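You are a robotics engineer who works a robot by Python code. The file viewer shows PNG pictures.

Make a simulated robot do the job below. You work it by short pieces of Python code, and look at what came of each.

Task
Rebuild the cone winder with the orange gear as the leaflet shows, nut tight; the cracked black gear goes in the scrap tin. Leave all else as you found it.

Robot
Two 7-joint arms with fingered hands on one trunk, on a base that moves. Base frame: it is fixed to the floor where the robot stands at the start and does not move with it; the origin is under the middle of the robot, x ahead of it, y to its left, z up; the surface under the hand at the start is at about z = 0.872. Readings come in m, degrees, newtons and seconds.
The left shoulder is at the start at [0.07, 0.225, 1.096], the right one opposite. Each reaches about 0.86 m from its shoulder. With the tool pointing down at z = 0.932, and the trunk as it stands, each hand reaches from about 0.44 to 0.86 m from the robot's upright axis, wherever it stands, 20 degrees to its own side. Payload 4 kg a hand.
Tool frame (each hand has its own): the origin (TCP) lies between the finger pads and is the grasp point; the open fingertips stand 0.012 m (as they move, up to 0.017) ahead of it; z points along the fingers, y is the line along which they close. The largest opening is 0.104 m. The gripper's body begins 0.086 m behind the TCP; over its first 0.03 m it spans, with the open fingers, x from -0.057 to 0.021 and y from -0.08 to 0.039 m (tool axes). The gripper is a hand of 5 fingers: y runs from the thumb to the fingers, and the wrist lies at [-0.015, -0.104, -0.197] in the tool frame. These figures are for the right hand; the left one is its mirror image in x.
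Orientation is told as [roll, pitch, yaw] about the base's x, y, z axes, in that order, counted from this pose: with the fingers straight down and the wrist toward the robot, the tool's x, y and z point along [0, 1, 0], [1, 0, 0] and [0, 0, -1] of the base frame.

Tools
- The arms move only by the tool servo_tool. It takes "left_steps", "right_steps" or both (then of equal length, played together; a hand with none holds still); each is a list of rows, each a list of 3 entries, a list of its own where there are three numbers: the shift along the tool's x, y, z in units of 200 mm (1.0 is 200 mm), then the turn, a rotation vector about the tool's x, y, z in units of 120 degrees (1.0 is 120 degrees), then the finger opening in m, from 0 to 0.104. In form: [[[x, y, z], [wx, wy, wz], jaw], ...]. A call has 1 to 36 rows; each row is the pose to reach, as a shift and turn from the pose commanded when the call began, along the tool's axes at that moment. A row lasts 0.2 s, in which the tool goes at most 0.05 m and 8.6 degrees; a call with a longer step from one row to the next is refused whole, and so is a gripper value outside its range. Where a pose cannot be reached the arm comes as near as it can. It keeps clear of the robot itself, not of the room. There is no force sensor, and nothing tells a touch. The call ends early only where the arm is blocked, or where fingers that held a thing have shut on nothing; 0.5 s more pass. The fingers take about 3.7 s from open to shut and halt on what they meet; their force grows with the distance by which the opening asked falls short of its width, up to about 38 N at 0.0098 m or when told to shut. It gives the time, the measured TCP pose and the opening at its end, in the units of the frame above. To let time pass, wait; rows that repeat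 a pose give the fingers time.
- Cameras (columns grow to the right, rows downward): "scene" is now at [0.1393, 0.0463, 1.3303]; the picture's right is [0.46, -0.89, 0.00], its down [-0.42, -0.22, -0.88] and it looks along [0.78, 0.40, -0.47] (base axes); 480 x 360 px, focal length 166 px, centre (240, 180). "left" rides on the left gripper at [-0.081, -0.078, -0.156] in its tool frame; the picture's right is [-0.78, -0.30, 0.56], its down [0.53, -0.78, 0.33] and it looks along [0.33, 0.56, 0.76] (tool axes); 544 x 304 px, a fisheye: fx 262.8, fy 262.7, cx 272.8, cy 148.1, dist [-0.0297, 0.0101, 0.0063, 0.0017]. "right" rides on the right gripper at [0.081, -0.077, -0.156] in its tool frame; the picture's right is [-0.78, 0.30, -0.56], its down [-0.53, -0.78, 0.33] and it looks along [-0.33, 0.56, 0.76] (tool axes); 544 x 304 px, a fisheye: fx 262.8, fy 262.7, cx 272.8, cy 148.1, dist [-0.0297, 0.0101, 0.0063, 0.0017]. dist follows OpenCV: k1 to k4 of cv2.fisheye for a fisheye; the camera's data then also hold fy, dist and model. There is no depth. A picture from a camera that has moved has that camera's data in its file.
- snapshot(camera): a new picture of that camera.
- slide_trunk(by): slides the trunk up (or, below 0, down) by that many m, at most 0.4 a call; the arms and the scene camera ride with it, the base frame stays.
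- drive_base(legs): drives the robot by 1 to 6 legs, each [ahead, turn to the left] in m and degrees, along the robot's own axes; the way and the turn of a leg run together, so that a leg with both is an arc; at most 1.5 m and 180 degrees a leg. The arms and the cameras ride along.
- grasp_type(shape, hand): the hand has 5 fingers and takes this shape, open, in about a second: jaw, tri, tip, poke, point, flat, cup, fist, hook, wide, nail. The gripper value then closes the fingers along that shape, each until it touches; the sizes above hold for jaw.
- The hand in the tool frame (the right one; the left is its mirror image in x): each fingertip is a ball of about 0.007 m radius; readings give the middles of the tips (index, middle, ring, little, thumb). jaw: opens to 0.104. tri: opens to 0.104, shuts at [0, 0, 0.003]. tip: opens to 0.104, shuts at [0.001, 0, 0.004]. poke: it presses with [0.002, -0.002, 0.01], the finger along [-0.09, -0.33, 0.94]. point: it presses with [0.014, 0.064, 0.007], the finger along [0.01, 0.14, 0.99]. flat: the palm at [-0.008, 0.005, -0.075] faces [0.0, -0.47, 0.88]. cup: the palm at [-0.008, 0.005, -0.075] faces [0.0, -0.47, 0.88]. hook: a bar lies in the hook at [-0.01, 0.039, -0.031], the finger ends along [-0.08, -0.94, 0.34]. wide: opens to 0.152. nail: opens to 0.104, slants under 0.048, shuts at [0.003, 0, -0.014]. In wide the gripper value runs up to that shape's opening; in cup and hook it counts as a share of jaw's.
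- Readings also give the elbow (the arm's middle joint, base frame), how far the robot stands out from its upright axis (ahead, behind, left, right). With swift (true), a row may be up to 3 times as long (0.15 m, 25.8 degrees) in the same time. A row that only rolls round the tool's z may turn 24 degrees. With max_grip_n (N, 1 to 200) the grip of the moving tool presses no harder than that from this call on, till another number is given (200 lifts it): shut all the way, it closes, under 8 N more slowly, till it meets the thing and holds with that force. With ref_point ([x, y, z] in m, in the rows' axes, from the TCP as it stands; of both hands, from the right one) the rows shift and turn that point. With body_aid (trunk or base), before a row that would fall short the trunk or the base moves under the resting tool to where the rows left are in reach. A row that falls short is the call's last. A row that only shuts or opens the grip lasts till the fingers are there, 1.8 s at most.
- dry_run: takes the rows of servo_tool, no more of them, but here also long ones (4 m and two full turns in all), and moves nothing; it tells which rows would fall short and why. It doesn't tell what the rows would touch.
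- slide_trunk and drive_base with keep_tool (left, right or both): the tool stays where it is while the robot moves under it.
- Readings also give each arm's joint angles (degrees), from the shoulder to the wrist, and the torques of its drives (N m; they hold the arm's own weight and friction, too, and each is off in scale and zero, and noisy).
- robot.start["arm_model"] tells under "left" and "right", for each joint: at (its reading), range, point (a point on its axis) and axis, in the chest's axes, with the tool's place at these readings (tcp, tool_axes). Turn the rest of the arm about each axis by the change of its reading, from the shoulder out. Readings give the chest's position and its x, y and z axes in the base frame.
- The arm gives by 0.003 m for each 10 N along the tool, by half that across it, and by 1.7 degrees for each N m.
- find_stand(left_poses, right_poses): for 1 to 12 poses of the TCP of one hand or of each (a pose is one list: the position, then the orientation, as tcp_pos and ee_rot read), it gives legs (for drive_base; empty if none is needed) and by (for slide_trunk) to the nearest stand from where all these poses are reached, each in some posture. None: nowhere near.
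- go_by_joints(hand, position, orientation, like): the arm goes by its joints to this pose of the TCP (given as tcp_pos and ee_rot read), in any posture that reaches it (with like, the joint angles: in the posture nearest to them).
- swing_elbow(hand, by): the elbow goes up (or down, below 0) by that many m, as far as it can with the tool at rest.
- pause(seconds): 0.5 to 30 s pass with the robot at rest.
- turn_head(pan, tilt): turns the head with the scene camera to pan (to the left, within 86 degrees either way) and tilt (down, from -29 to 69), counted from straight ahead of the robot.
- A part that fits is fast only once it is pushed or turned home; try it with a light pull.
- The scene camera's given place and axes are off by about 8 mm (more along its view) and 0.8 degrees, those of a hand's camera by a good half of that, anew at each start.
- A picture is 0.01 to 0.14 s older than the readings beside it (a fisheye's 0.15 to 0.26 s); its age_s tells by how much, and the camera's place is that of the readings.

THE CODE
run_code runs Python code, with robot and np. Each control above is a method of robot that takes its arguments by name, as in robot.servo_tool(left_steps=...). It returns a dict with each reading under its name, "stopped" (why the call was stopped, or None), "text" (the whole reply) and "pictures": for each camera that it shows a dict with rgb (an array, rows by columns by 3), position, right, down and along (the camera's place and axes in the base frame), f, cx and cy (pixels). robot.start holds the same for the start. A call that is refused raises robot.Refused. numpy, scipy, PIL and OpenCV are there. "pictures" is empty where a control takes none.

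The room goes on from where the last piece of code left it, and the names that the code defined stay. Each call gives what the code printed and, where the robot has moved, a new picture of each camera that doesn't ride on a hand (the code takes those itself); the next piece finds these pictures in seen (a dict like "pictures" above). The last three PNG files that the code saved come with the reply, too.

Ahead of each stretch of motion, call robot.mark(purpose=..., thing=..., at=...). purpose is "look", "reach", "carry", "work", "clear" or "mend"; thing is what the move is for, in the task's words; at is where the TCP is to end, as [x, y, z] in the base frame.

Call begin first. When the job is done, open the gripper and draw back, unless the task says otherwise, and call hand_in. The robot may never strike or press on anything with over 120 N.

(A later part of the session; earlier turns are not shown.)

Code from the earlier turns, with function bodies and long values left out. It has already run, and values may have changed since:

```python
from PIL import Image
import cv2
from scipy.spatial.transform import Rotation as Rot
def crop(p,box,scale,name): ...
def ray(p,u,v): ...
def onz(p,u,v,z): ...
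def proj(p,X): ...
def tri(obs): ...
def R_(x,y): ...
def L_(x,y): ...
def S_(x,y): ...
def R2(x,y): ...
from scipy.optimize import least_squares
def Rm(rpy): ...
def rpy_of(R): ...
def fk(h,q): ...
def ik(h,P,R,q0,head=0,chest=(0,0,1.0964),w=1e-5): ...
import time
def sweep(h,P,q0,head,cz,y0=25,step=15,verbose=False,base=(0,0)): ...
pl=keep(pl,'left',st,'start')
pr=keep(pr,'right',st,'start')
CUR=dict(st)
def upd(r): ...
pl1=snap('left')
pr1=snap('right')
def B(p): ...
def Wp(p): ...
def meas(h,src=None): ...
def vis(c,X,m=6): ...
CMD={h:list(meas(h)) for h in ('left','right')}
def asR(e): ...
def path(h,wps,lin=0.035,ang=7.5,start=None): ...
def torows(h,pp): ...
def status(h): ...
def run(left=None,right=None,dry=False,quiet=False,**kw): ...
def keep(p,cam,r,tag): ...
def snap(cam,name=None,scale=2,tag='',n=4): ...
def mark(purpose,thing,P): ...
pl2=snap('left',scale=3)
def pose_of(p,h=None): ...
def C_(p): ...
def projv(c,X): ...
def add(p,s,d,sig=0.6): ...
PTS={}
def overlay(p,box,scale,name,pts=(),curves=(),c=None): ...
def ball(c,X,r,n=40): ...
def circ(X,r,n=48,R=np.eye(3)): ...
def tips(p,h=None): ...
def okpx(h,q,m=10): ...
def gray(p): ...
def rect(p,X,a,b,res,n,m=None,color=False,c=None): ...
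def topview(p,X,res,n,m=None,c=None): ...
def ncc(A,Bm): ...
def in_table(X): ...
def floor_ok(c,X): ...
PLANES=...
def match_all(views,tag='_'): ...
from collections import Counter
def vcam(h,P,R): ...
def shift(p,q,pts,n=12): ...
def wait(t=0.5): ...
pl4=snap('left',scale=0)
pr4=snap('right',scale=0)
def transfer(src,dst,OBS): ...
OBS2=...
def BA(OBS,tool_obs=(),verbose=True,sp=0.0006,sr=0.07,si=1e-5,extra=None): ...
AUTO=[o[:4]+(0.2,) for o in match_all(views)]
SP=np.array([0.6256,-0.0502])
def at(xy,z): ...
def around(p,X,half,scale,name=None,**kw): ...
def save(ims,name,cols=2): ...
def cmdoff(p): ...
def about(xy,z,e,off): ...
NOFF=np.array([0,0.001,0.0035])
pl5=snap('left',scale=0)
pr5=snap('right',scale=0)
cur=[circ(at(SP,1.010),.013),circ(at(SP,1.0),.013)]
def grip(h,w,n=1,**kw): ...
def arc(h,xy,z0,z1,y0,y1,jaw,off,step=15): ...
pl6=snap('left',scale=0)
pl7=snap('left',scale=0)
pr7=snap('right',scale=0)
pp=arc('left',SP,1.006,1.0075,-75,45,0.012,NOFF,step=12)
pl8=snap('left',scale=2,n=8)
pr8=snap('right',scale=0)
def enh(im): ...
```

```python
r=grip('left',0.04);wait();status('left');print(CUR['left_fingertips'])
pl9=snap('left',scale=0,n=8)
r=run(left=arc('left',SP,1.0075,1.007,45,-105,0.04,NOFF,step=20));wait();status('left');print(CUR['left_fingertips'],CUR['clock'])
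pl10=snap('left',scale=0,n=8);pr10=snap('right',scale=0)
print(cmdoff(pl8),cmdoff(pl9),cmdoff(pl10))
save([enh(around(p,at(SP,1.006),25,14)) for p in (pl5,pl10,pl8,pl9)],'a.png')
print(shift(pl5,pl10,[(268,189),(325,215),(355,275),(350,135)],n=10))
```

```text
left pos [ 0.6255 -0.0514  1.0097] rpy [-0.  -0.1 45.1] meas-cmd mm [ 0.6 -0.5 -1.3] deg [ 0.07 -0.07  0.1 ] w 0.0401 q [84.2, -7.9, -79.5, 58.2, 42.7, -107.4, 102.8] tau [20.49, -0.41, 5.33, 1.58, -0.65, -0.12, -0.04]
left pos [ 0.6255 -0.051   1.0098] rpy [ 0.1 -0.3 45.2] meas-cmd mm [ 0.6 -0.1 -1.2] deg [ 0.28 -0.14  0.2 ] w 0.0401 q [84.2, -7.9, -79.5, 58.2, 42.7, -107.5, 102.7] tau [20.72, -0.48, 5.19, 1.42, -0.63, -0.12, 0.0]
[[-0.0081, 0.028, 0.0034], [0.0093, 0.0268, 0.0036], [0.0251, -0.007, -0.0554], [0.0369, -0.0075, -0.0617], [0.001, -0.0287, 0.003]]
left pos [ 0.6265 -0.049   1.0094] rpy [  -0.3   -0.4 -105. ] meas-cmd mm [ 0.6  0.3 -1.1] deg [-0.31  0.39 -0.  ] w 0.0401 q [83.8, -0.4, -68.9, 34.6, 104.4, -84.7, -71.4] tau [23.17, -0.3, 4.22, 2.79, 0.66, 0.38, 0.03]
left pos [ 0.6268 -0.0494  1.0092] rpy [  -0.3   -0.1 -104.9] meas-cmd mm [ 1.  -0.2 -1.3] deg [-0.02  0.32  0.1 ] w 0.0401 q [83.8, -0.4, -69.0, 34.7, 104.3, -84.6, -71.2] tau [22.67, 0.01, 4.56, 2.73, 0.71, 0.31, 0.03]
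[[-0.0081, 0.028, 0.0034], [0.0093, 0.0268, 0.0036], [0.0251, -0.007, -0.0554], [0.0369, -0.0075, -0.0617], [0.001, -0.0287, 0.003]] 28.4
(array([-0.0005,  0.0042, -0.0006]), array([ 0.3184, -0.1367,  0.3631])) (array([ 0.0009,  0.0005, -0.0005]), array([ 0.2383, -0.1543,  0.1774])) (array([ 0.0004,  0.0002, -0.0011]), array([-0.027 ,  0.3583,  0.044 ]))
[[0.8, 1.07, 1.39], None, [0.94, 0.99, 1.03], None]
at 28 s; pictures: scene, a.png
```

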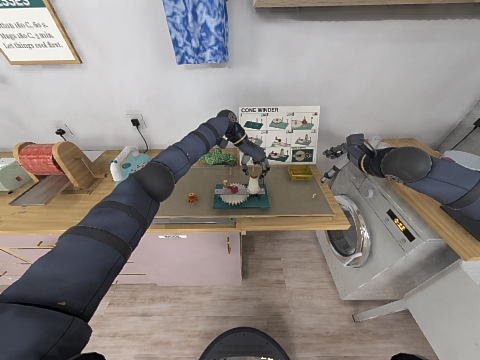

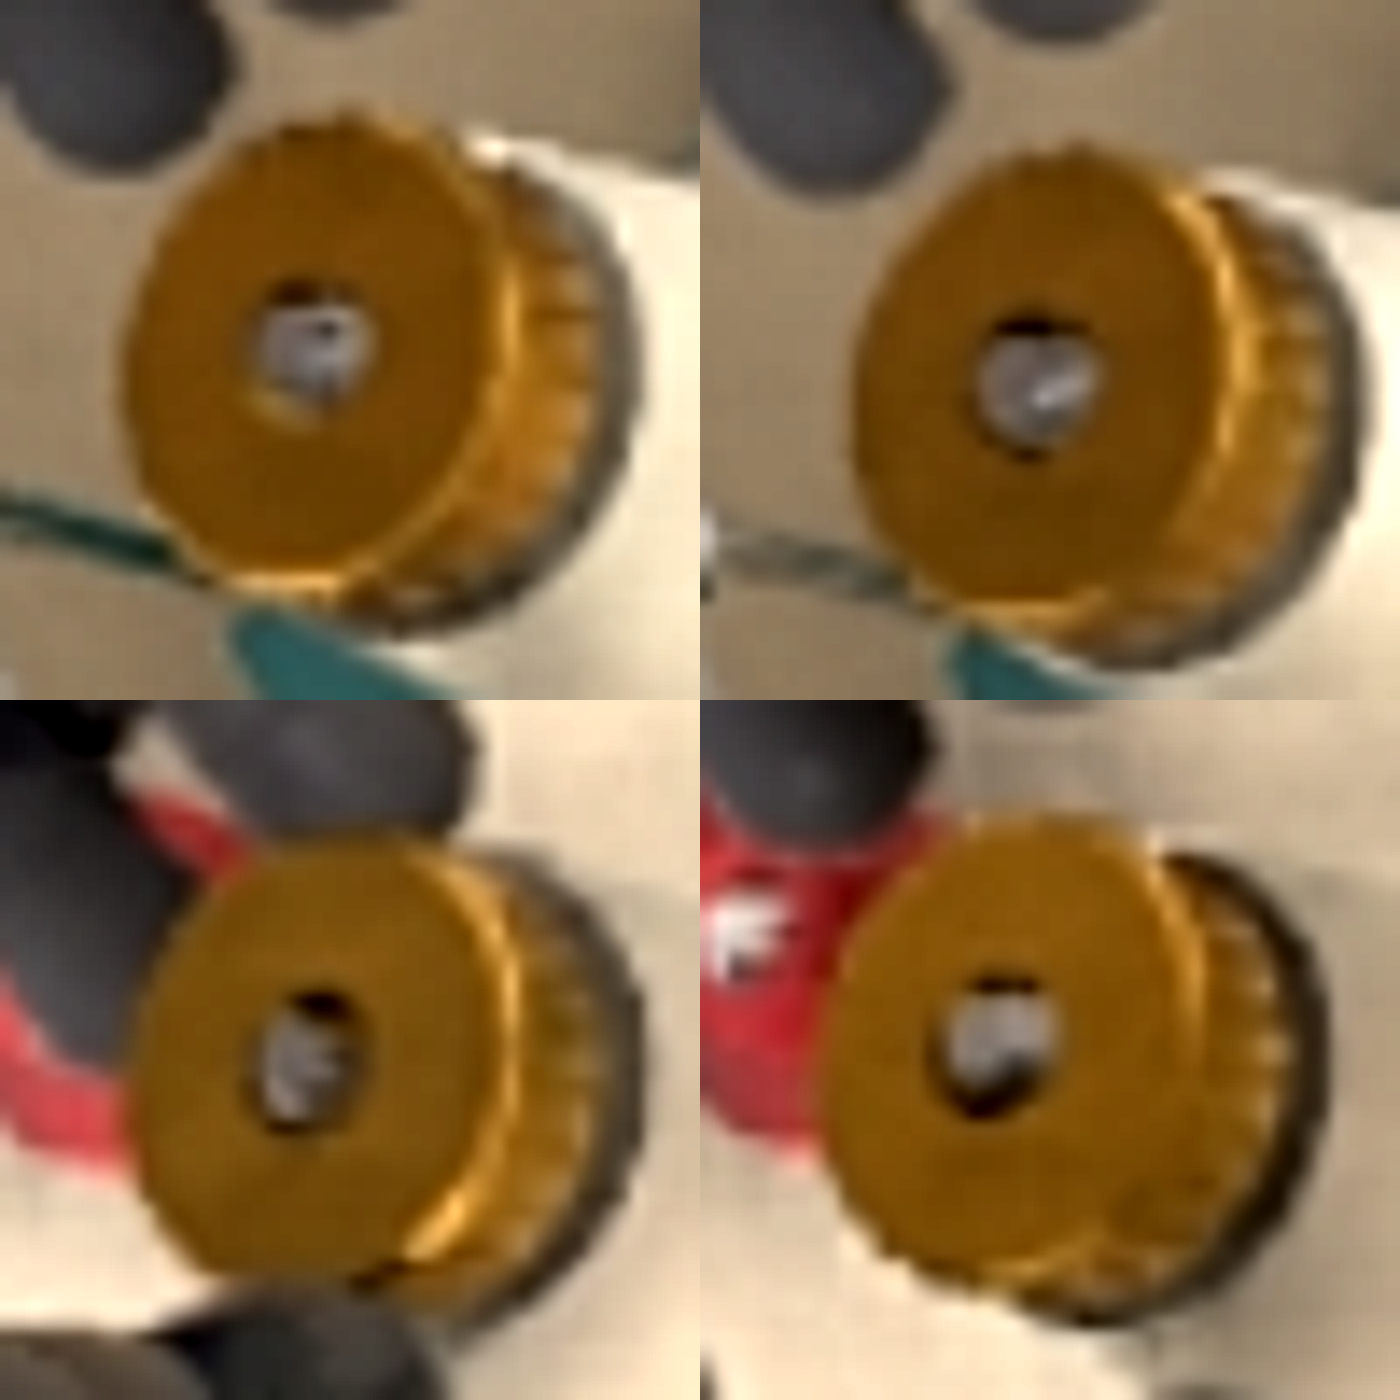

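```python
def jac(h,q):
    P,R,_=fk(h,q);J=[]
    for i in range(7):
        d=np.zeros(7);d[i]=0.01;P2,R2_,_=fk(h,np.array(q)+d)
        J.append(np.r_[P2-P,Rot.from_matrix(R2_@R.T).as_rotvec()]/np.radians(0.01))
    return np.array(J).T
SIG=np.array([.6,.6,.4,.35,.12,.15,.04])
def wrench(h,q,dt):
    A=jac(h,q).T/SIG[:,None];w=np.linalg.lstsq(A,np.array(dt)/SIG,rcond=None)[0]
    return np.round(w,2),np.round(np.sqrt(np.diag(np.linalg.inv(A.T@A))),2)
print(wrench('left',[84.2,-7.7,-79.5,58.3,42.7,-107.6,102.8],[-.06,-3.97,.83,.7,.3,1.83,.27]))
A=jac('left',[84.2,-7.7,-79.5,58.3,42.7,-107.6,102.8]).T[:,[0,1,2,5]]/SIG[:,None]
print(np.linalg.lstsq(A,np.array([-.06,-3.97,.83,.7,.3,1.83,.27])/SIG,rcond=None)[:2],np.sqrt(np.diag(np.linalg.inv(A.T@A))))
a=robot.snapshot(camera='left')['pictures']['left']['rgb'].astype(float);b=robot.snapshot(camera='left')['pictures']['left']['rgb'].astype(float);print('frame diff',np.abs(a-b).mean())
save([enh(cv2.resize(topview(p,at(SP,1.010),0.0002,85),None,fx=3,fy=3,interpolation=cv2.INTER_CUBIC)) for p in (pl4,pl5,pl6,pl7,pl9,pl10)],'a.png',3)
save([enh(around(p,at(SP,1.006),20,16,c=C_(pr4))) for p in (pr4,pr5,pr7,pr10)],'b.png')
```

```text
(array([  7.26, -11.61,  -1.17,   0.73,   0.8 ,   0.64]), array([2.39, 2.51, 1.  , 0.5 , 0.49, 0.36]))
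(array([ 3.4613, -7.7398, -1.5961,  0.0615]), array([2.7378])) [0.6726 0.5161 0.8754 0.0538]
frame diff 5.239262851522188
at 28 s; pictures: a.png, b.png
```

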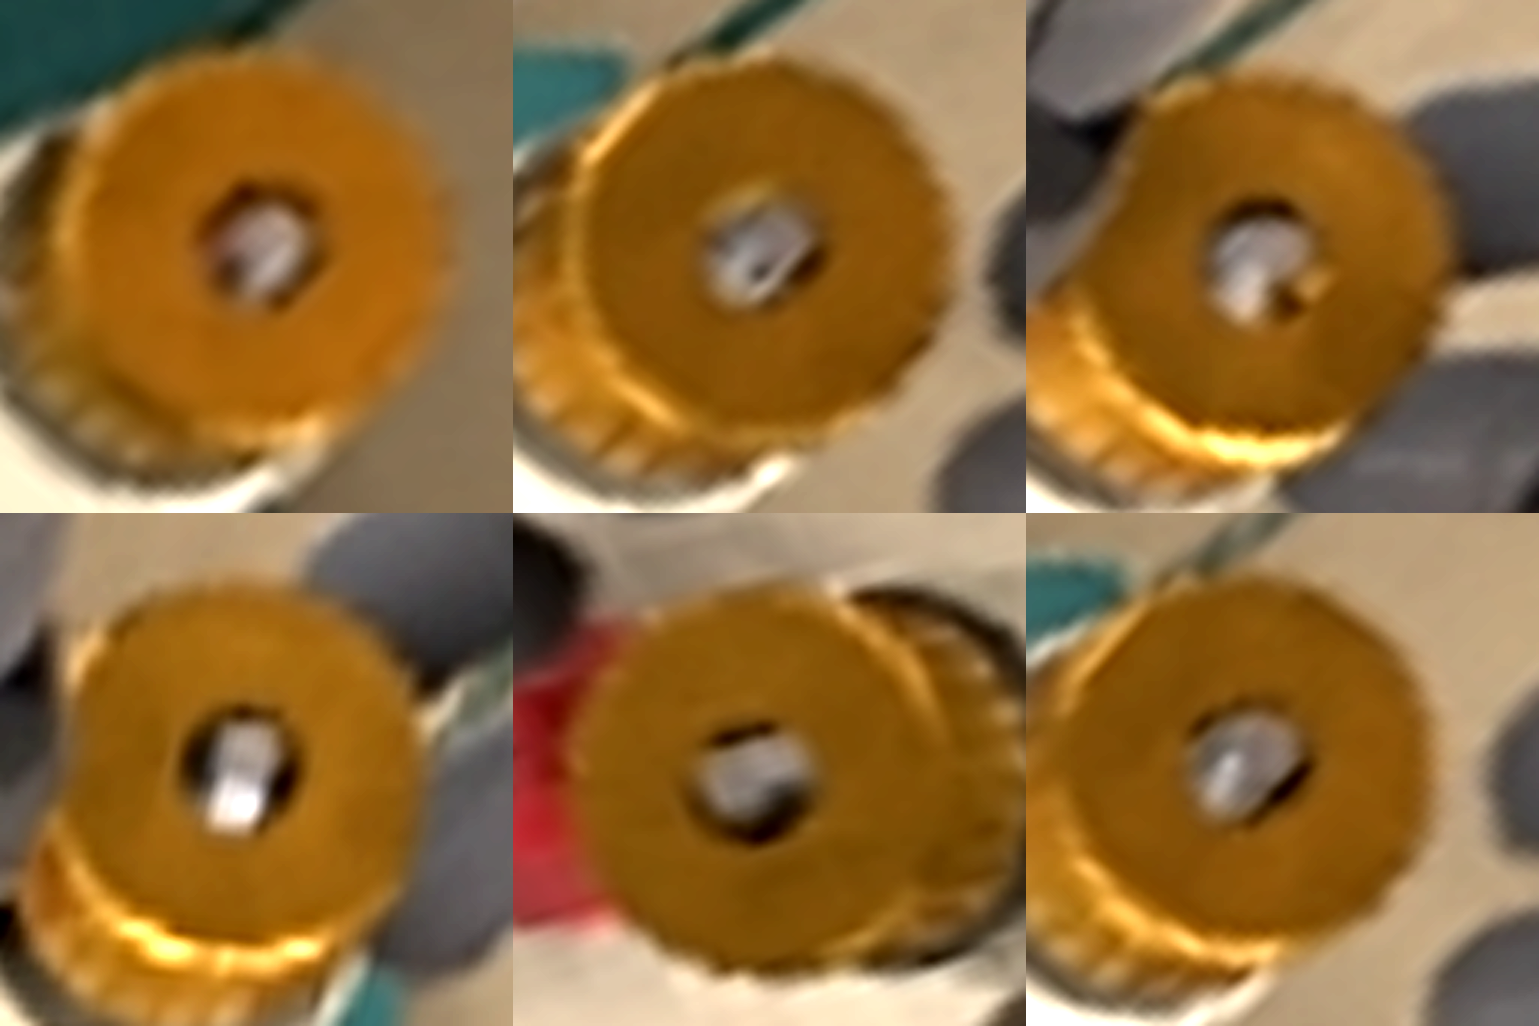

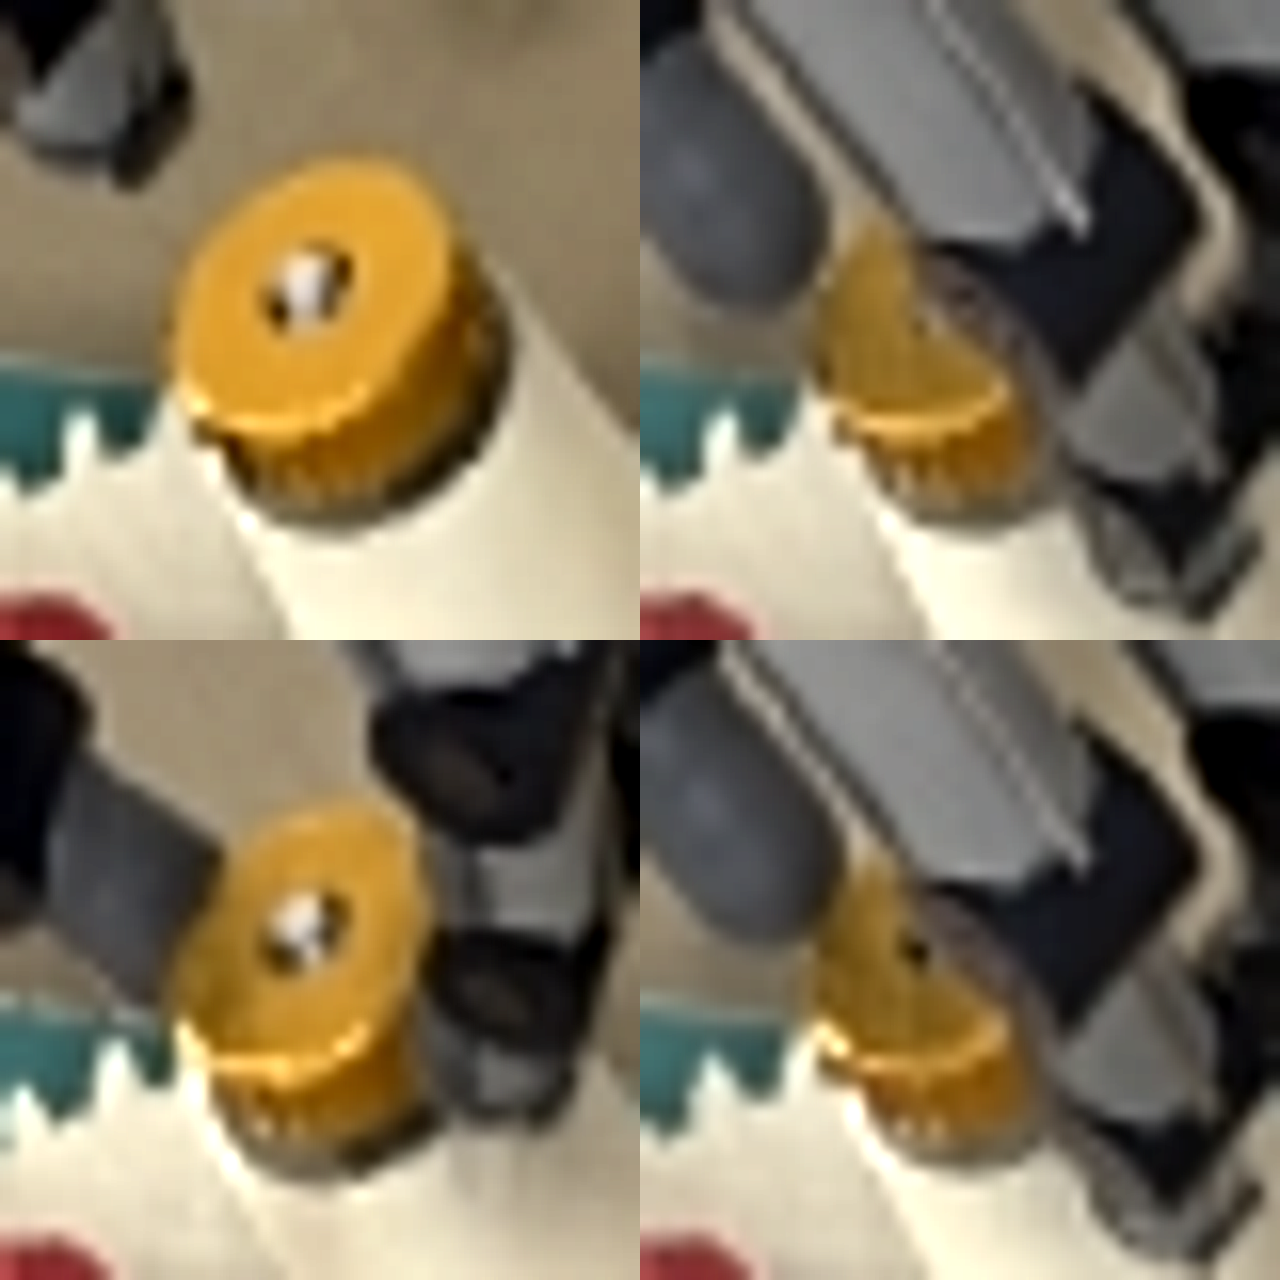

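```python
def tipsmm(h): return np.round(np.array(CUR[h+'_fingertips'])[[0,1,4]]*1000,1).tolist()
r=grip('left',0.0,max_grip_n=38);status('left');print(tipsmm('left'),CUR['clock'])
r=run(left=arc('left',SP,1.007,1.0075,-105,-45,0.0,NOFF,step=10));print(tipsmm('left'))
pl11=snap('left',scale=0,n=8);pr11=snap('right',scale=0,n=8)
save([enh(around(p,at(SP,1.006),20,16,c=C_(pr4))) for p in (pr4,pr11)]+[enh(around(p,at(SP,1.006),32,10)) for p in (pl7,pl11)],'b.png')
```

```text
left pos [ 0.6276 -0.0513  1.009 ] rpy [  -0.1   -0.3 -104.8] meas-cmd mm [ 1.8 -2.  -1.5] deg [-0.26  0.17  0.2 ] w 0.0158 q [83.8, -0.3, -68.9, 34.7, 104.4, -84.4, -71.3] tau [22.29, 0.16, 3.6, 2.57, 0.53, -0.49, 0.01]
left pos [ 0.6276 -0.0513  1.009 ] rpy [  -0.1   -0.3 -104.8] meas-cmd mm [ 1.8 -2.  -1.5] deg [-0.26  0.17  0.2 ] w 0.0158 q [83.8, -0.3, -68.9, 34.7, 104.4, -84.4, -71.3] tau [22.29, 0.16, 3.6, 2.57, 0.53, -0.49, 0.01]
[[-11.6, 14.9, 4.3], [5.9, 17.3, 4.4], [-0.9, -17.1, 2.8]] 30.1
left pos [ 0.6325 -0.0451  1.0096] rpy [  0.1  -0.8 -44.1] meas-cmd mm [ 7.6  4.4 -1.4] deg [-0.49 -0.64  0.9 ] w 0.0061 q [86.4, 16.8, -84.3, 77.2, 73.6, -57.6, 19.4] tau [17.9, -6.65, 6.58, 5.99, 2.43, 0.19, 0.18]
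[[-11.8, 15.4, 5.5], [10.4, -0.5, -0.6], [6.9, -8.8, 0.4]]
at 32 s; pictures: scene, b.png
```

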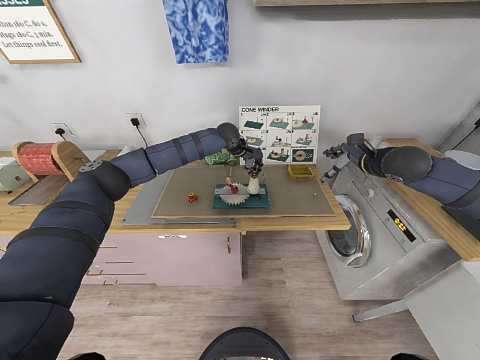

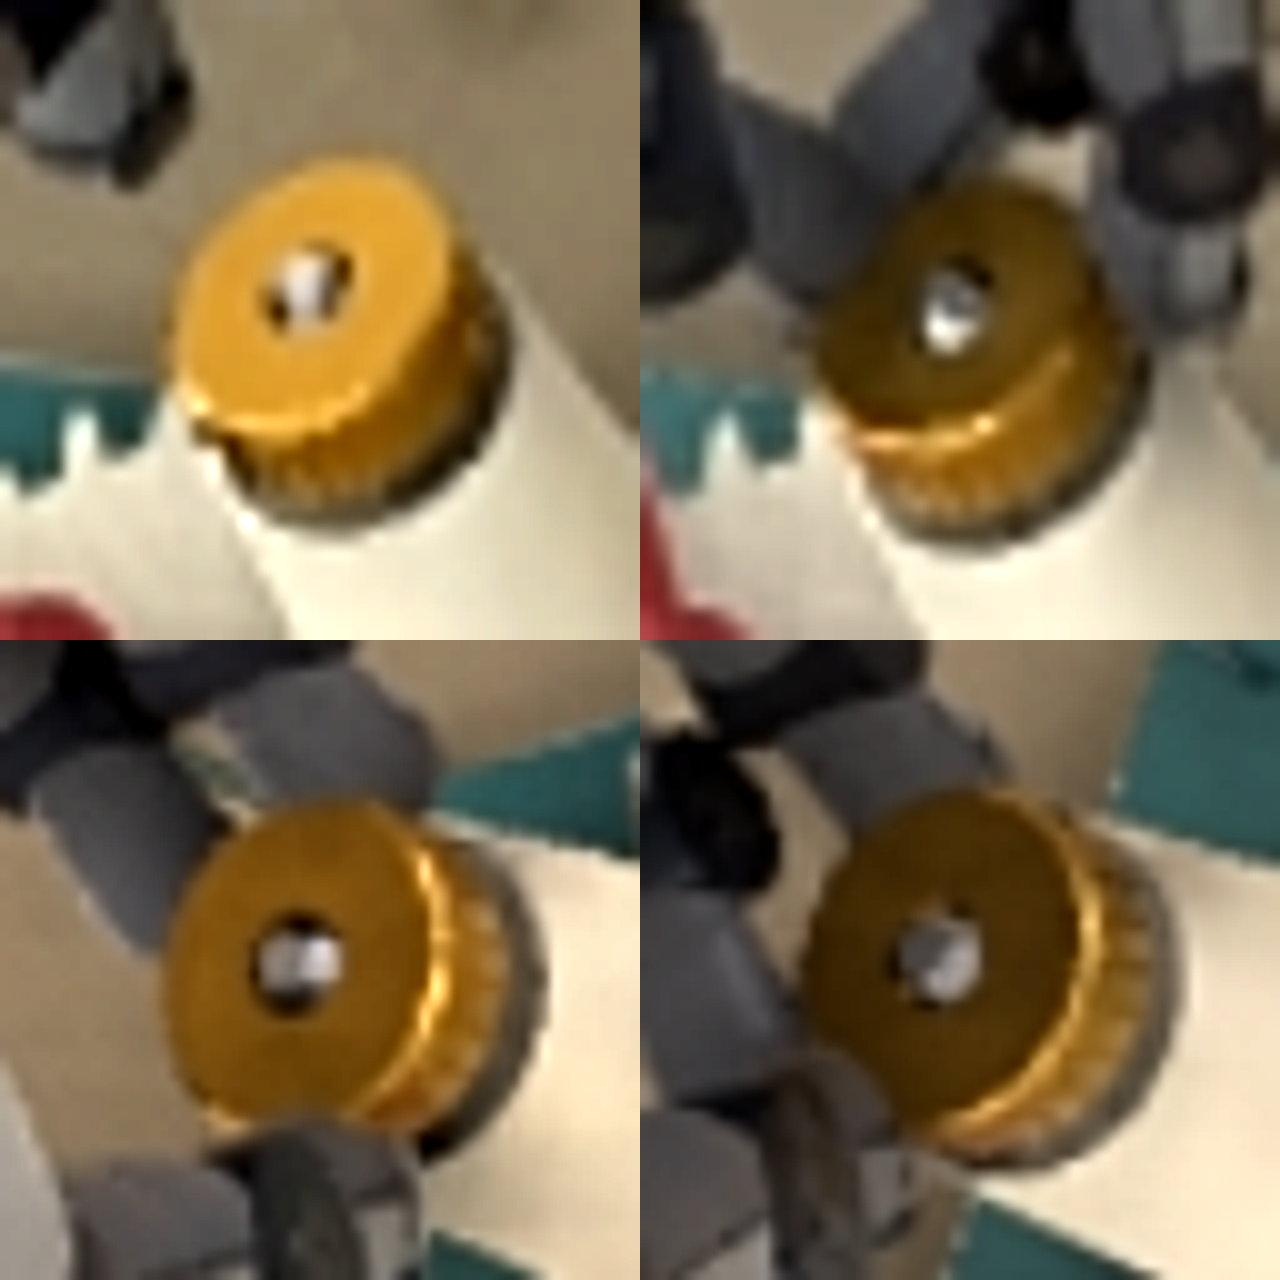

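```python
mark('mend','nut',CMD['left'][0])
r=grip('left',0.04);wait();status('left');print(tipsmm('left'))
pl12=snap('left',scale=0,n=10);pr12=snap('right',scale=0,n=10)
save([enh(around(p,at(SP,1.006),20,16,c=C_(pr4))) for p in (pr4,pr12)]+[enh(around(p,at(SP,1.006),32,10)) for p in (pl5,pl12)],'b.png')
print(shift(pr4,pr12,[(127,280),(113,227),(41,208),(64,184)],n=7),shift(pr4,pr12,[(64,184),(69,198),(85,236)],n=4))
def wr4(h,q,dt):
    A=jac(h,q).T[:,[0,1,2,5]]/SIG[:,None];return np.round(np.linalg.lstsq(A,np.array(dt)/SIG,rcond=None)[0],2)
print(wr4('left',CUR['left_joint angles'],np.array([17.9,-6.65,6.58,5.99,2.43,0.19,0.18])-CUR['left_joint torques']))
```

```text
left pos [ 0.6259 -0.049   1.0088] rpy [ -0.1  -0.3 -45. ] meas-cmd mm [ 1.   0.5 -2.2] deg [-0.28 -0.14 -0.  ] w 0.0422 q [86.4, 16.4, -84.4, 77.3, 74.3, -58.2, 19.0] tau [21.19, -0.26, 7.61, 0.46, -0.05, 0.79, -0.03]
left pos [ 0.6262 -0.0495  1.0088] rpy [ -0.1  -0.2 -45. ] meas-cmd mm [ 1.3  0.  -2.2] deg [-0.21 -0.07 -0.  ] w 0.0412 q [86.4, 16.4, -84.4, 77.2, 74.3, -58.2, 19.0] tau [20.68, -0.55, 7.63, 0.48, -0.14, 0.84, -0.04]
[[-8.9, 27.3, 4.3], [8.4, 27.2, 3.8], [1.2, -28.0, 2.7]]
[[0.89, 0.02, 0.29], [0.9, 0.03, 0.62], [0.27, 3.46, 3.21], [0.67, -0.24, 1.03]] [[0.56, -0.29, 1.19], [0.98, -1.16, 1.06], None]
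[-13.29  -3.22  -0.97  -0.12]
at 34 s; pictures: scene, b.png
```

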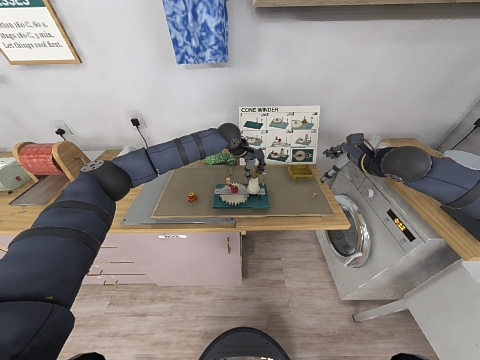

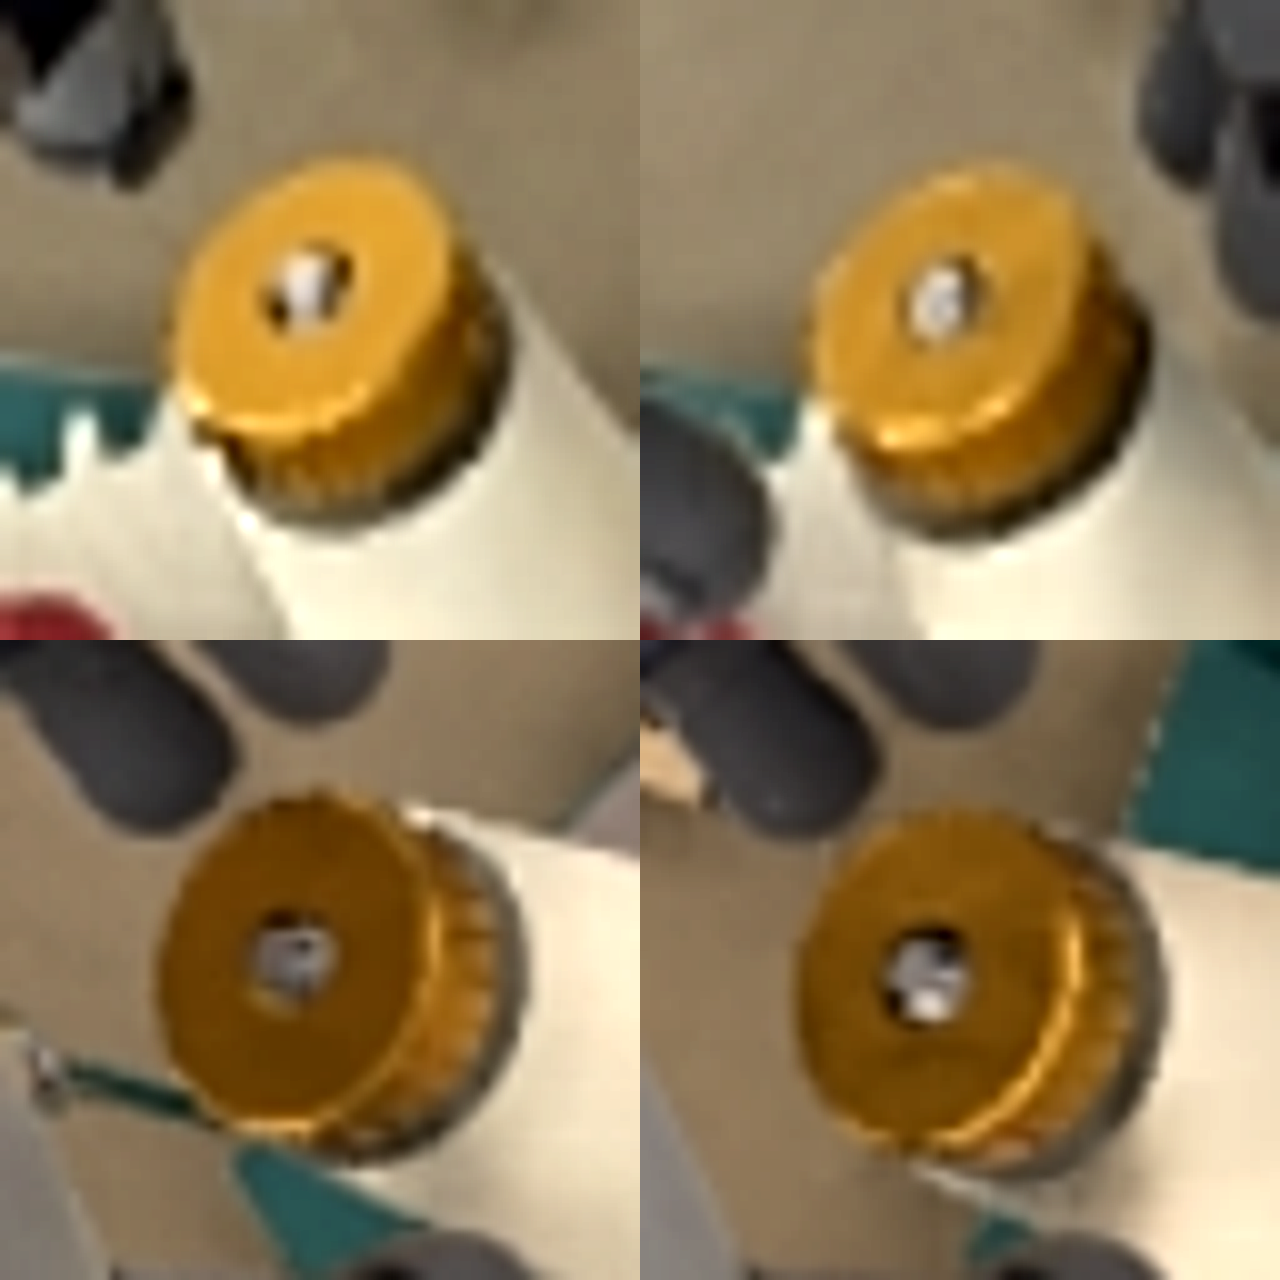

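```python
save([overlay(p,(0,160,150,295),3.5,None) for p in (pr4,pr7,pr8,pr10,pr11,pr12)],'a.png',3)
Image.fromarray(pl12['rgb']).resize((1632,912),Image.BICUBIC).save('b.png')
```

```text
at 34 s; pictures: a.png, b.png
```

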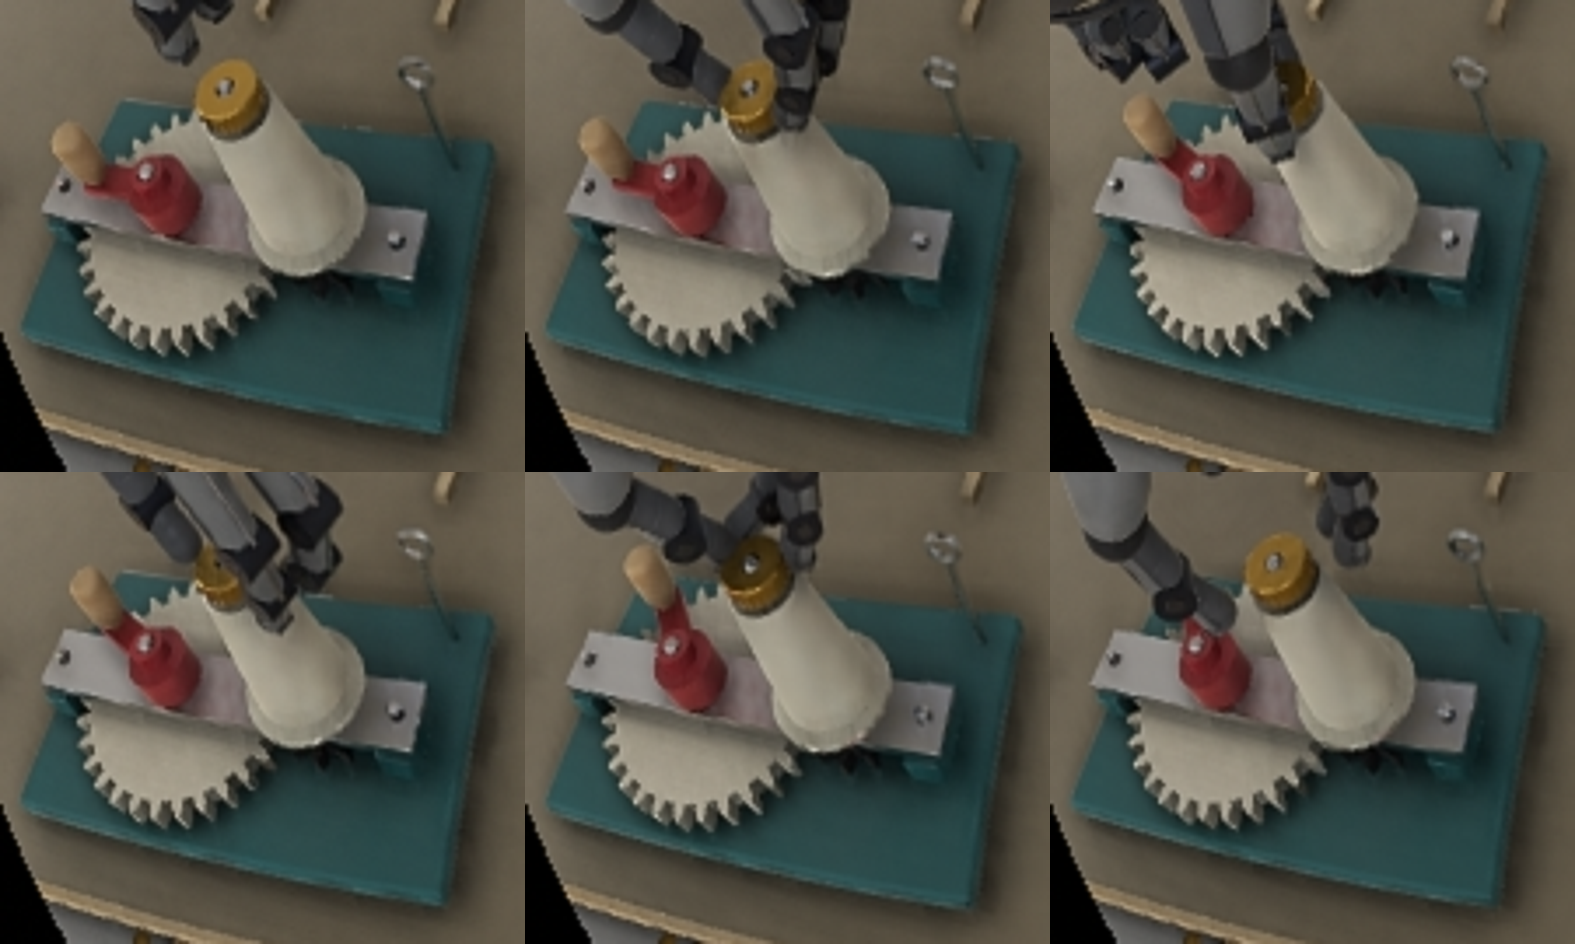

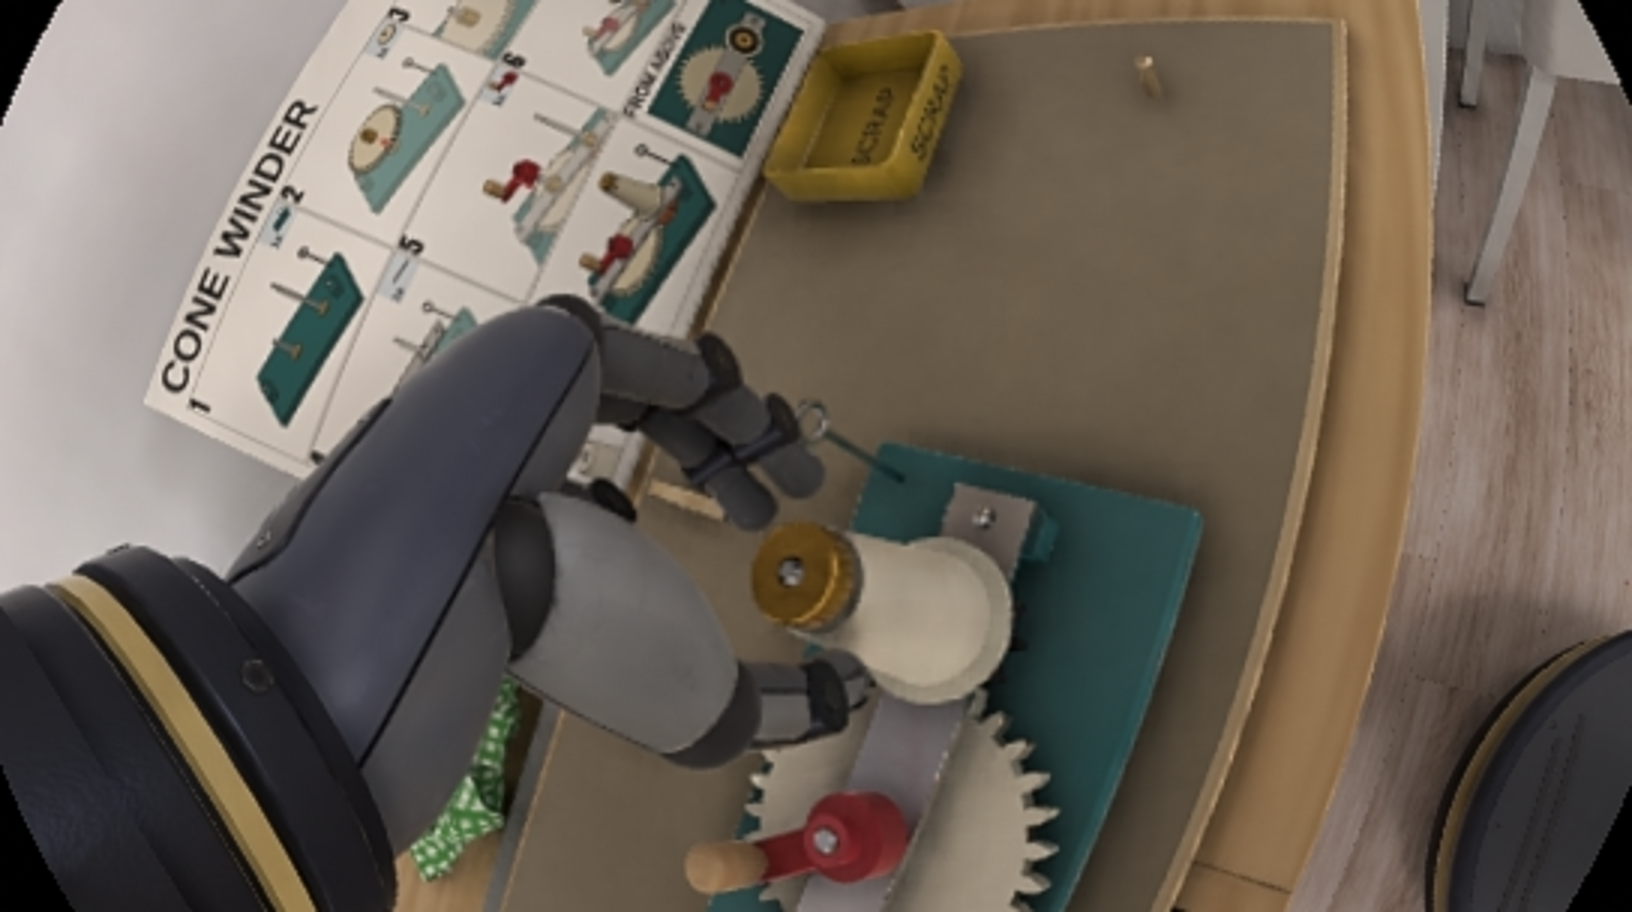

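```python
def edgefit(p,model,x0,chan,sign=1,rng_=2.5,iters=3,c=None,prior=None):
    """model(x,c)-> (pts3d, outward 3d offsets); chan falls going outward if sign=1. returns x, rms"""
    ps_=p if isinstance(p,list) else [p];cs=[c or C_(q) for q in ps_];Gs=[cv2.GaussianBlur(chan(q['rgb'].astype(np.float32)),(0,0),0.5) for q in ps_]
    x=np.array(x0,float);ts=np.arange(-rng_,rng_+.01,0.1)
    for it in range(iters):
        T=[]
        for cc,G in zip(cs,Gs):
            X,Tn,O=model(x,cc);q=projv(cc,X);t=projv(cc,X+1e-4*Tn)-q;n=np.c_[t[:,1],-t[:,0]];n/=np.linalg.norm(n,axis=1)[:,None]
            n*=np.sign(np.sum(n*(projv(cc,X+1e-4*O)-q),1))[:,None]
            S=lambda d:cv2.remap(G,(q[:,:1]+n[:,:1]*(ts+d)).astype(np.float32),(q[:,1:]+n[:,1:]*(ts+d)).astype(np.float32),cv2.INTER_CUBIC)
            g=S(-.7)-S(.7);g=np.abs(g) if sign==0 else g*sign;k=g.argmax(1);mx=g.max(1)
            w=(k>0)*(k<len(ts)-1)*np.clip(mx/np.percentile(mx,60),0,1)
            T.append((q+n*ts[k][:,None],n,w))
        def f(y):
            r=[np.sum((projv(cc,model(y,cc)[0])-e)*n,1)*w for cc,(e,n,w) in zip(cs,T)]
            if prior is not None: r.append((y-np.array(x0))/np.array(prior)*0.5)
            return np.concatenate(r)
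        s=least_squares(f,x,loss='soft_l1',f_scale=0.3,x_scale=1e-3);x=s.x
    return x,float(np.sqrt(np.mean(s.fun**2)))
def arcpts(c,X,r,a0,a1,n=24,R=np.eye(3)):
    """arc of circle; angle 0 = the side facing the camera"""
    d=R.T@(c['position']-X);t=np.arctan2(d[1],d[0])+np.radians(np.linspace(a0,a1,n))
    O=np.c_[np.cos(t),np.sin(t),0*t]@R.T;return X+r*O,np.c_[-np.sin(t),np.cos(t),0*t]@R.T,O
def cat(*a): return tuple(np.vstack(x) for x in zip(*a))
gold=lambda I:(I[...,0]-I[...,2])/(I.sum(2)+30)*300
lum=lambda I:I.mean(2)
for p in (pl4,pl5,pl9,pl10,pl12,pr1,pr4,pr12):
    m=lambda x,c:cat(arcpts(c,at(x[:2],1.0095),x[2],95,265),arcpts(c,at(x[:2],1.0095-x[3]),x[2],-85,85))
    x,e=edgefit(p,m,[*SP,.0128,.008],gold,rng_=3.5,iters=4)
    m2=lambda y,c:arcpts(c,at(y[:2],1.0),y[2],-70,70)
    y,e2=edgefit(p,m2,[*x[:2],.0145],lum,-1,rng_=3)
    print(p['id'],p['cam'],x*1000,round(e,2),'| cone',y*1000,round(e2,2));p['nutfit']=x
```

```text
12 left [626.3817 -49.3946  13.361    3.0065] 0.63 | cone [625.8309 -49.3378  13.7436] 0.15
14 left [626.0301 -49.6958  12.7216   6.9168] 0.45 | cone [625.5974 -48.7518  13.9138] 0.15
21 left [624.8849 -49.1313  12.8595   6.579 ] 1.1 | cone [624.7873 -50.6269  13.6695] 0.12
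22 left [625.8173 -47.5689  12.8337   6.0612] 0.45 | cone [625.442  -46.4397  13.5818] 0.14
26 left [624.8868 -48.4533  12.8874   6.1346] 0.51 | cone [623.5914 -47.8413  13.7706] 0.2
4 right [625.54   -50.185   13.5202   3.4306] 0.33 | cone [625.0332 -50.7007  13.766 ] 0.1
13 right [626.0838 -49.9315  13.2187   5.5847] 0.47 | cone [625.0073 -51.6258  13.6071] 0.11
27 right [626.4337 -50.0416  12.6817   9.2511] 0.93 | cone [625.0139 -50.308   14.2317] 0.07
at 34 s; pictures: none, as the robot has not moved
```

```python
PLANES=[pl_ for pl_ in PLANES if pl_[0] in('leaf','floor')]
Lq=np.array([PTS[n] for n in {o[1] for o in AUTO if 'leaf' in o[1]}]);Ln=np.linalg.svd(Lq-Lq.mean(0))[2][2];Ln*=np.sign(Ln[2]);PLANES[0]=('leaf',Lq.mean(0),Ln,PLANES[0][3])
views=[pr4,pl12,pl9,pl2,pl4,pl5,pl10,pr1,pl1,pl,pr,pl7]
for n in list(PTS):
    if n.startswith('_'): del PTS[n]
AUTO=[o[:4]+(0.2,) for o in match_all(views)]
print(Counter((o[0],o[1][:4]) for o in AUTO))
OBS3=[o for o in OBS2 if o[1]!='npin']+[(p['id'],'nut',*projv(C_(p),at(p['nutfit'][:2],1.0095))[0],0.3) for p in (pl4,pl5,pl9,pl10,pl12,pr1,pr4)]
names=['cpin','rpin','FR','BR','screw','peg']
rows=[]
for p in (pl5,pl7,pl9,pl10,pl12):
    for n in names:
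        q=projv(C_(p),PTS[n])[0]
        rows.append(around(p,PTS[n],10,12,pts=[PTS[n]]) if 0<q[0]<544 and 0<q[1]<304 else np.zeros((240,240,3),np.uint8))
save(rows,'a.png',6)
```

```text
leaf 41
floor 45
Counter({(13, '_lea'): 39, (8, '_lea'): 29, (26, '_lea'): 24, (3, '_flo'): 22, (1, '_flo'): 22, (12, '_flo'): 21, (22, '_flo'): 19, (8, '_flo'): 17, (14, '_flo'): 17, (17, '_lea'): 15, (2, '_lea'): 11, (4, '_lea'): 10, (17, '_flo'): 9, (4, '_flo'): 8, (26, '_flo'): 7, (2, '_flo'): 7, (21, '_lea'): 6, (12, '_lea'): 5, (14, '_lea'): 3, (22, '_lea'): 3})
at 34 s; pictures: a.png
```

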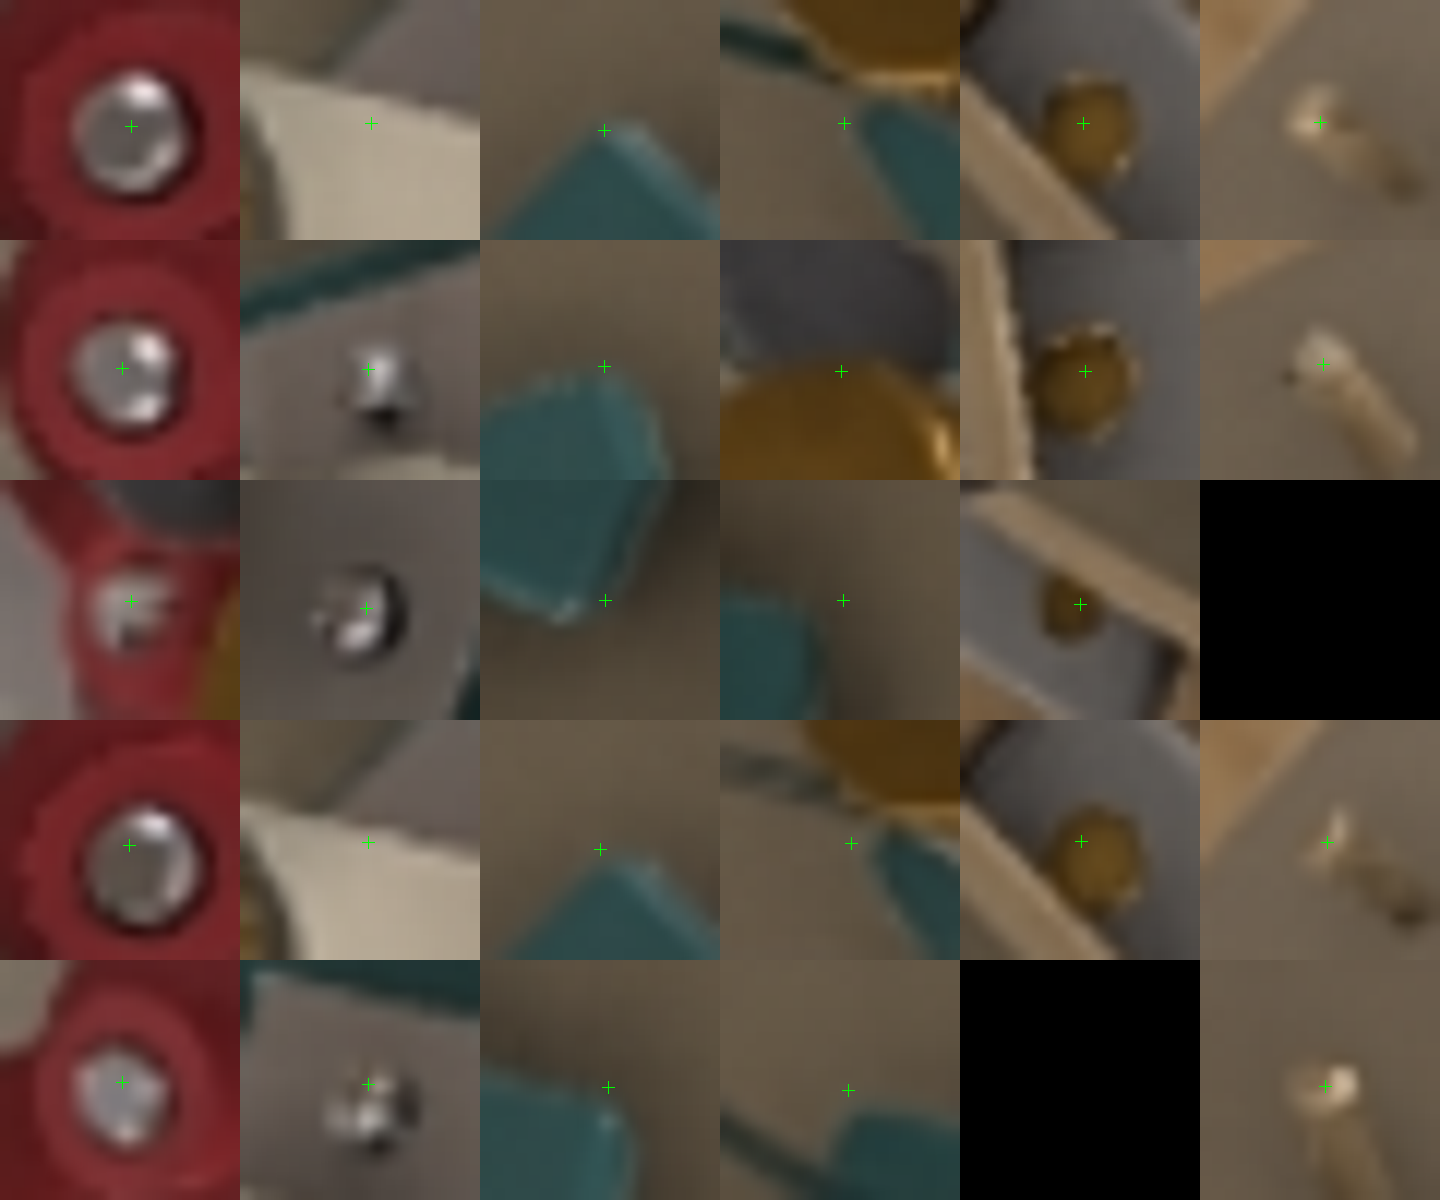

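```python
def addoff(p,d,s=12,sig=0.4):
    return [(p['id'],n,*(projv(C_(p),PTS[n])[0]+np.array(o)/s),sig) for n,o in d.items()]
OBS3+=addoff(pl5,dict(cpin=(0,7),screw=(6,7),peg=(-6,-10)))+addoff(pl7,dict(cpin=(5,6),rpin=(10,12),screw=(2,10),peg=(-3,-10)))+addoff(pl9,dict(cpin=(0,10),rpin=(-14,7),screw=(-8,2)))+addoff(pl10,dict(cpin=(12,21),screw=(15,19),peg=(-1,-6)))+addoff(pl12,dict(cpin=(-3,13),rpin=(-4,24),peg=(0,-1)))
OBS3=[o[:4]+(1.2,) if o[1] in('FL','FR','BL','BR','matFR') else o for o in OBS3]
t0=time.time();s=BA(OBS3+AUTO,sp=0.0008,sr=0.08);print(time.time()-t0)
for p in (pl4,pl5,pl7,pl9,pl10,pl12,pr4):
    P,R=p['pose'];print(p['id'],P,np.round(rpy_of(R),2),'cmdoff',np.round(cmdoff(p)[0]*1000,1),'nut in tool',np.round(R.T@(PTS['nut']-P)*1000,1))
save([around(p,PTS['nut'],50,7,curves=[circ(PTS['nut'],.0128)]+[ball(C_(p),t,.007) for t in tips(p)]) for p in (pl5,pl9,pl10,pl12)],'a.png')
```

```text
cost 221.0553587349102 513
left [-5.9 -6.1  1.3] [0.57 0.05 0.15] sd [0.6 0.5 1.7] [0.05 0.05 0.14] intr [-0. -0.  0.] [0. 0. 0.]
right [-1.7  2.8  0.4] [0.24 0.04 0.25] sd [1.  0.8 1.8] [0.07 0.08 0.13] intr [-0. -0.  0.] [0. 0. 0.]
1 left [ 0.1 -0.  -0.5] [0.07 0.01 0.01]
2 right [ 0.1 -0.4  0.3] [-0.04  0.03  0.  ]
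3 left [-0.1  0.7 -0.1] [-0.02 -0.01  0.02]
4 right [0.1 0.7 0.2] [-0.   -0.02  0.  ]
8 left [ 0.6 -2.1 -0.5] [ 0.24  0.12 -0.15]
12 left [-0.4  0.5  0.3] [ 0.05  0.04 -0.04]
13 right [ 0.1 -0.1 -0.6] [ 0.04 -0.01  0.01]
14 left [-0.   0.4 -0.4] [-0.05 -0.05  0.02]
17 left [0.1 0.3 0.5] [-0.02  0.06 -0.03]
21 left [-0.1 -0.5  0. ] [ 0.02 -0.01 -0.01]
22 left [-0.1 -1.1  0.4] [ 0.02 -0.04  0.01]
26 left [ 0.1 -0.4 -0.3] [-0.04 -0.01  0.01]
BL [0.694  0.1182 0.8932] [1.7 1.3 2.2]
BR [ 0.6948 -0.1133  0.8931] [1.9 1.5 2.3]
FL [0.5562 0.1204 0.893 ] [1.1 1.  2.2]
FR [ 0.5573 -0.1124  0.893 ] [0.9 1.  2.1]
cpin [0.6256 0.0315 0.9447] [0.5 0.5 1.7]
lpin [0.6264 0.1069 0.9183] [1.1 0.8 2.1]
matFR [ 0.5214 -0.3697  0.8776] [1.7 6.4 7.7]
nut [ 0.6254 -0.0495  1.0095] [0.4 0.5 1.7]
peg [ 0.6142 -0.3145  0.9021] [1.  1.9 2.3]
rpin [ 0.625  -0.0886  0.9193] [0.5 0.5 1.8]
screw [0.5148 0.0408 0.8717] [0.5 0.5 1.8]
8.2840576171875
12 [ 0.6164 -0.0386  1.072 ] [  -0.19   -0.13 -104.9 ] cmdoff [-0.6  1.4  2. ] nut in tool [11.7  8.1 62.5]
14 [ 0.6261 -0.0487  1.0095] [  -0.18   -0.14 -104.87] cmdoff [0.3 0.5 0. ] nut in tool [-0.5  0.9  0. ]
17 [ 0.6275 -0.0494  1.0094] [  0.11  -0.18 -75.16] cmdoff [ 2.2 -0.1 -0.1] nut in tool [-2.1 -0.5 -0.1]
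21 [ 0.6257 -0.0508  1.0105] [ 0.06 -0.3  45.17] cmdoff [ 0.8  0.1 -0.5] nut in tool [1.2 0.7 1. ]
22 [ 0.6261 -0.0501  1.0098] [  -0.31   -0.09 -104.94] cmdoff [ 0.2 -0.9 -0.7] nut in tool [-0.9 -0.4  0.3]
26 [ 0.6255 -0.0497  1.0091] [ -0.04  -0.16 -44.95] cmdoff [ 0.6 -0.2 -1.9] nut in tool [ 0.1 -0.2 -0.4]
13 [ 0.5689 -0.2799  1.088 ] [ 30.07 -14.19 -22.2 ] cmdoff [-1.1  0.1 -2. ] nut in tool [169.2 -53.  176. ]
at 34 s; pictures: a.png
```

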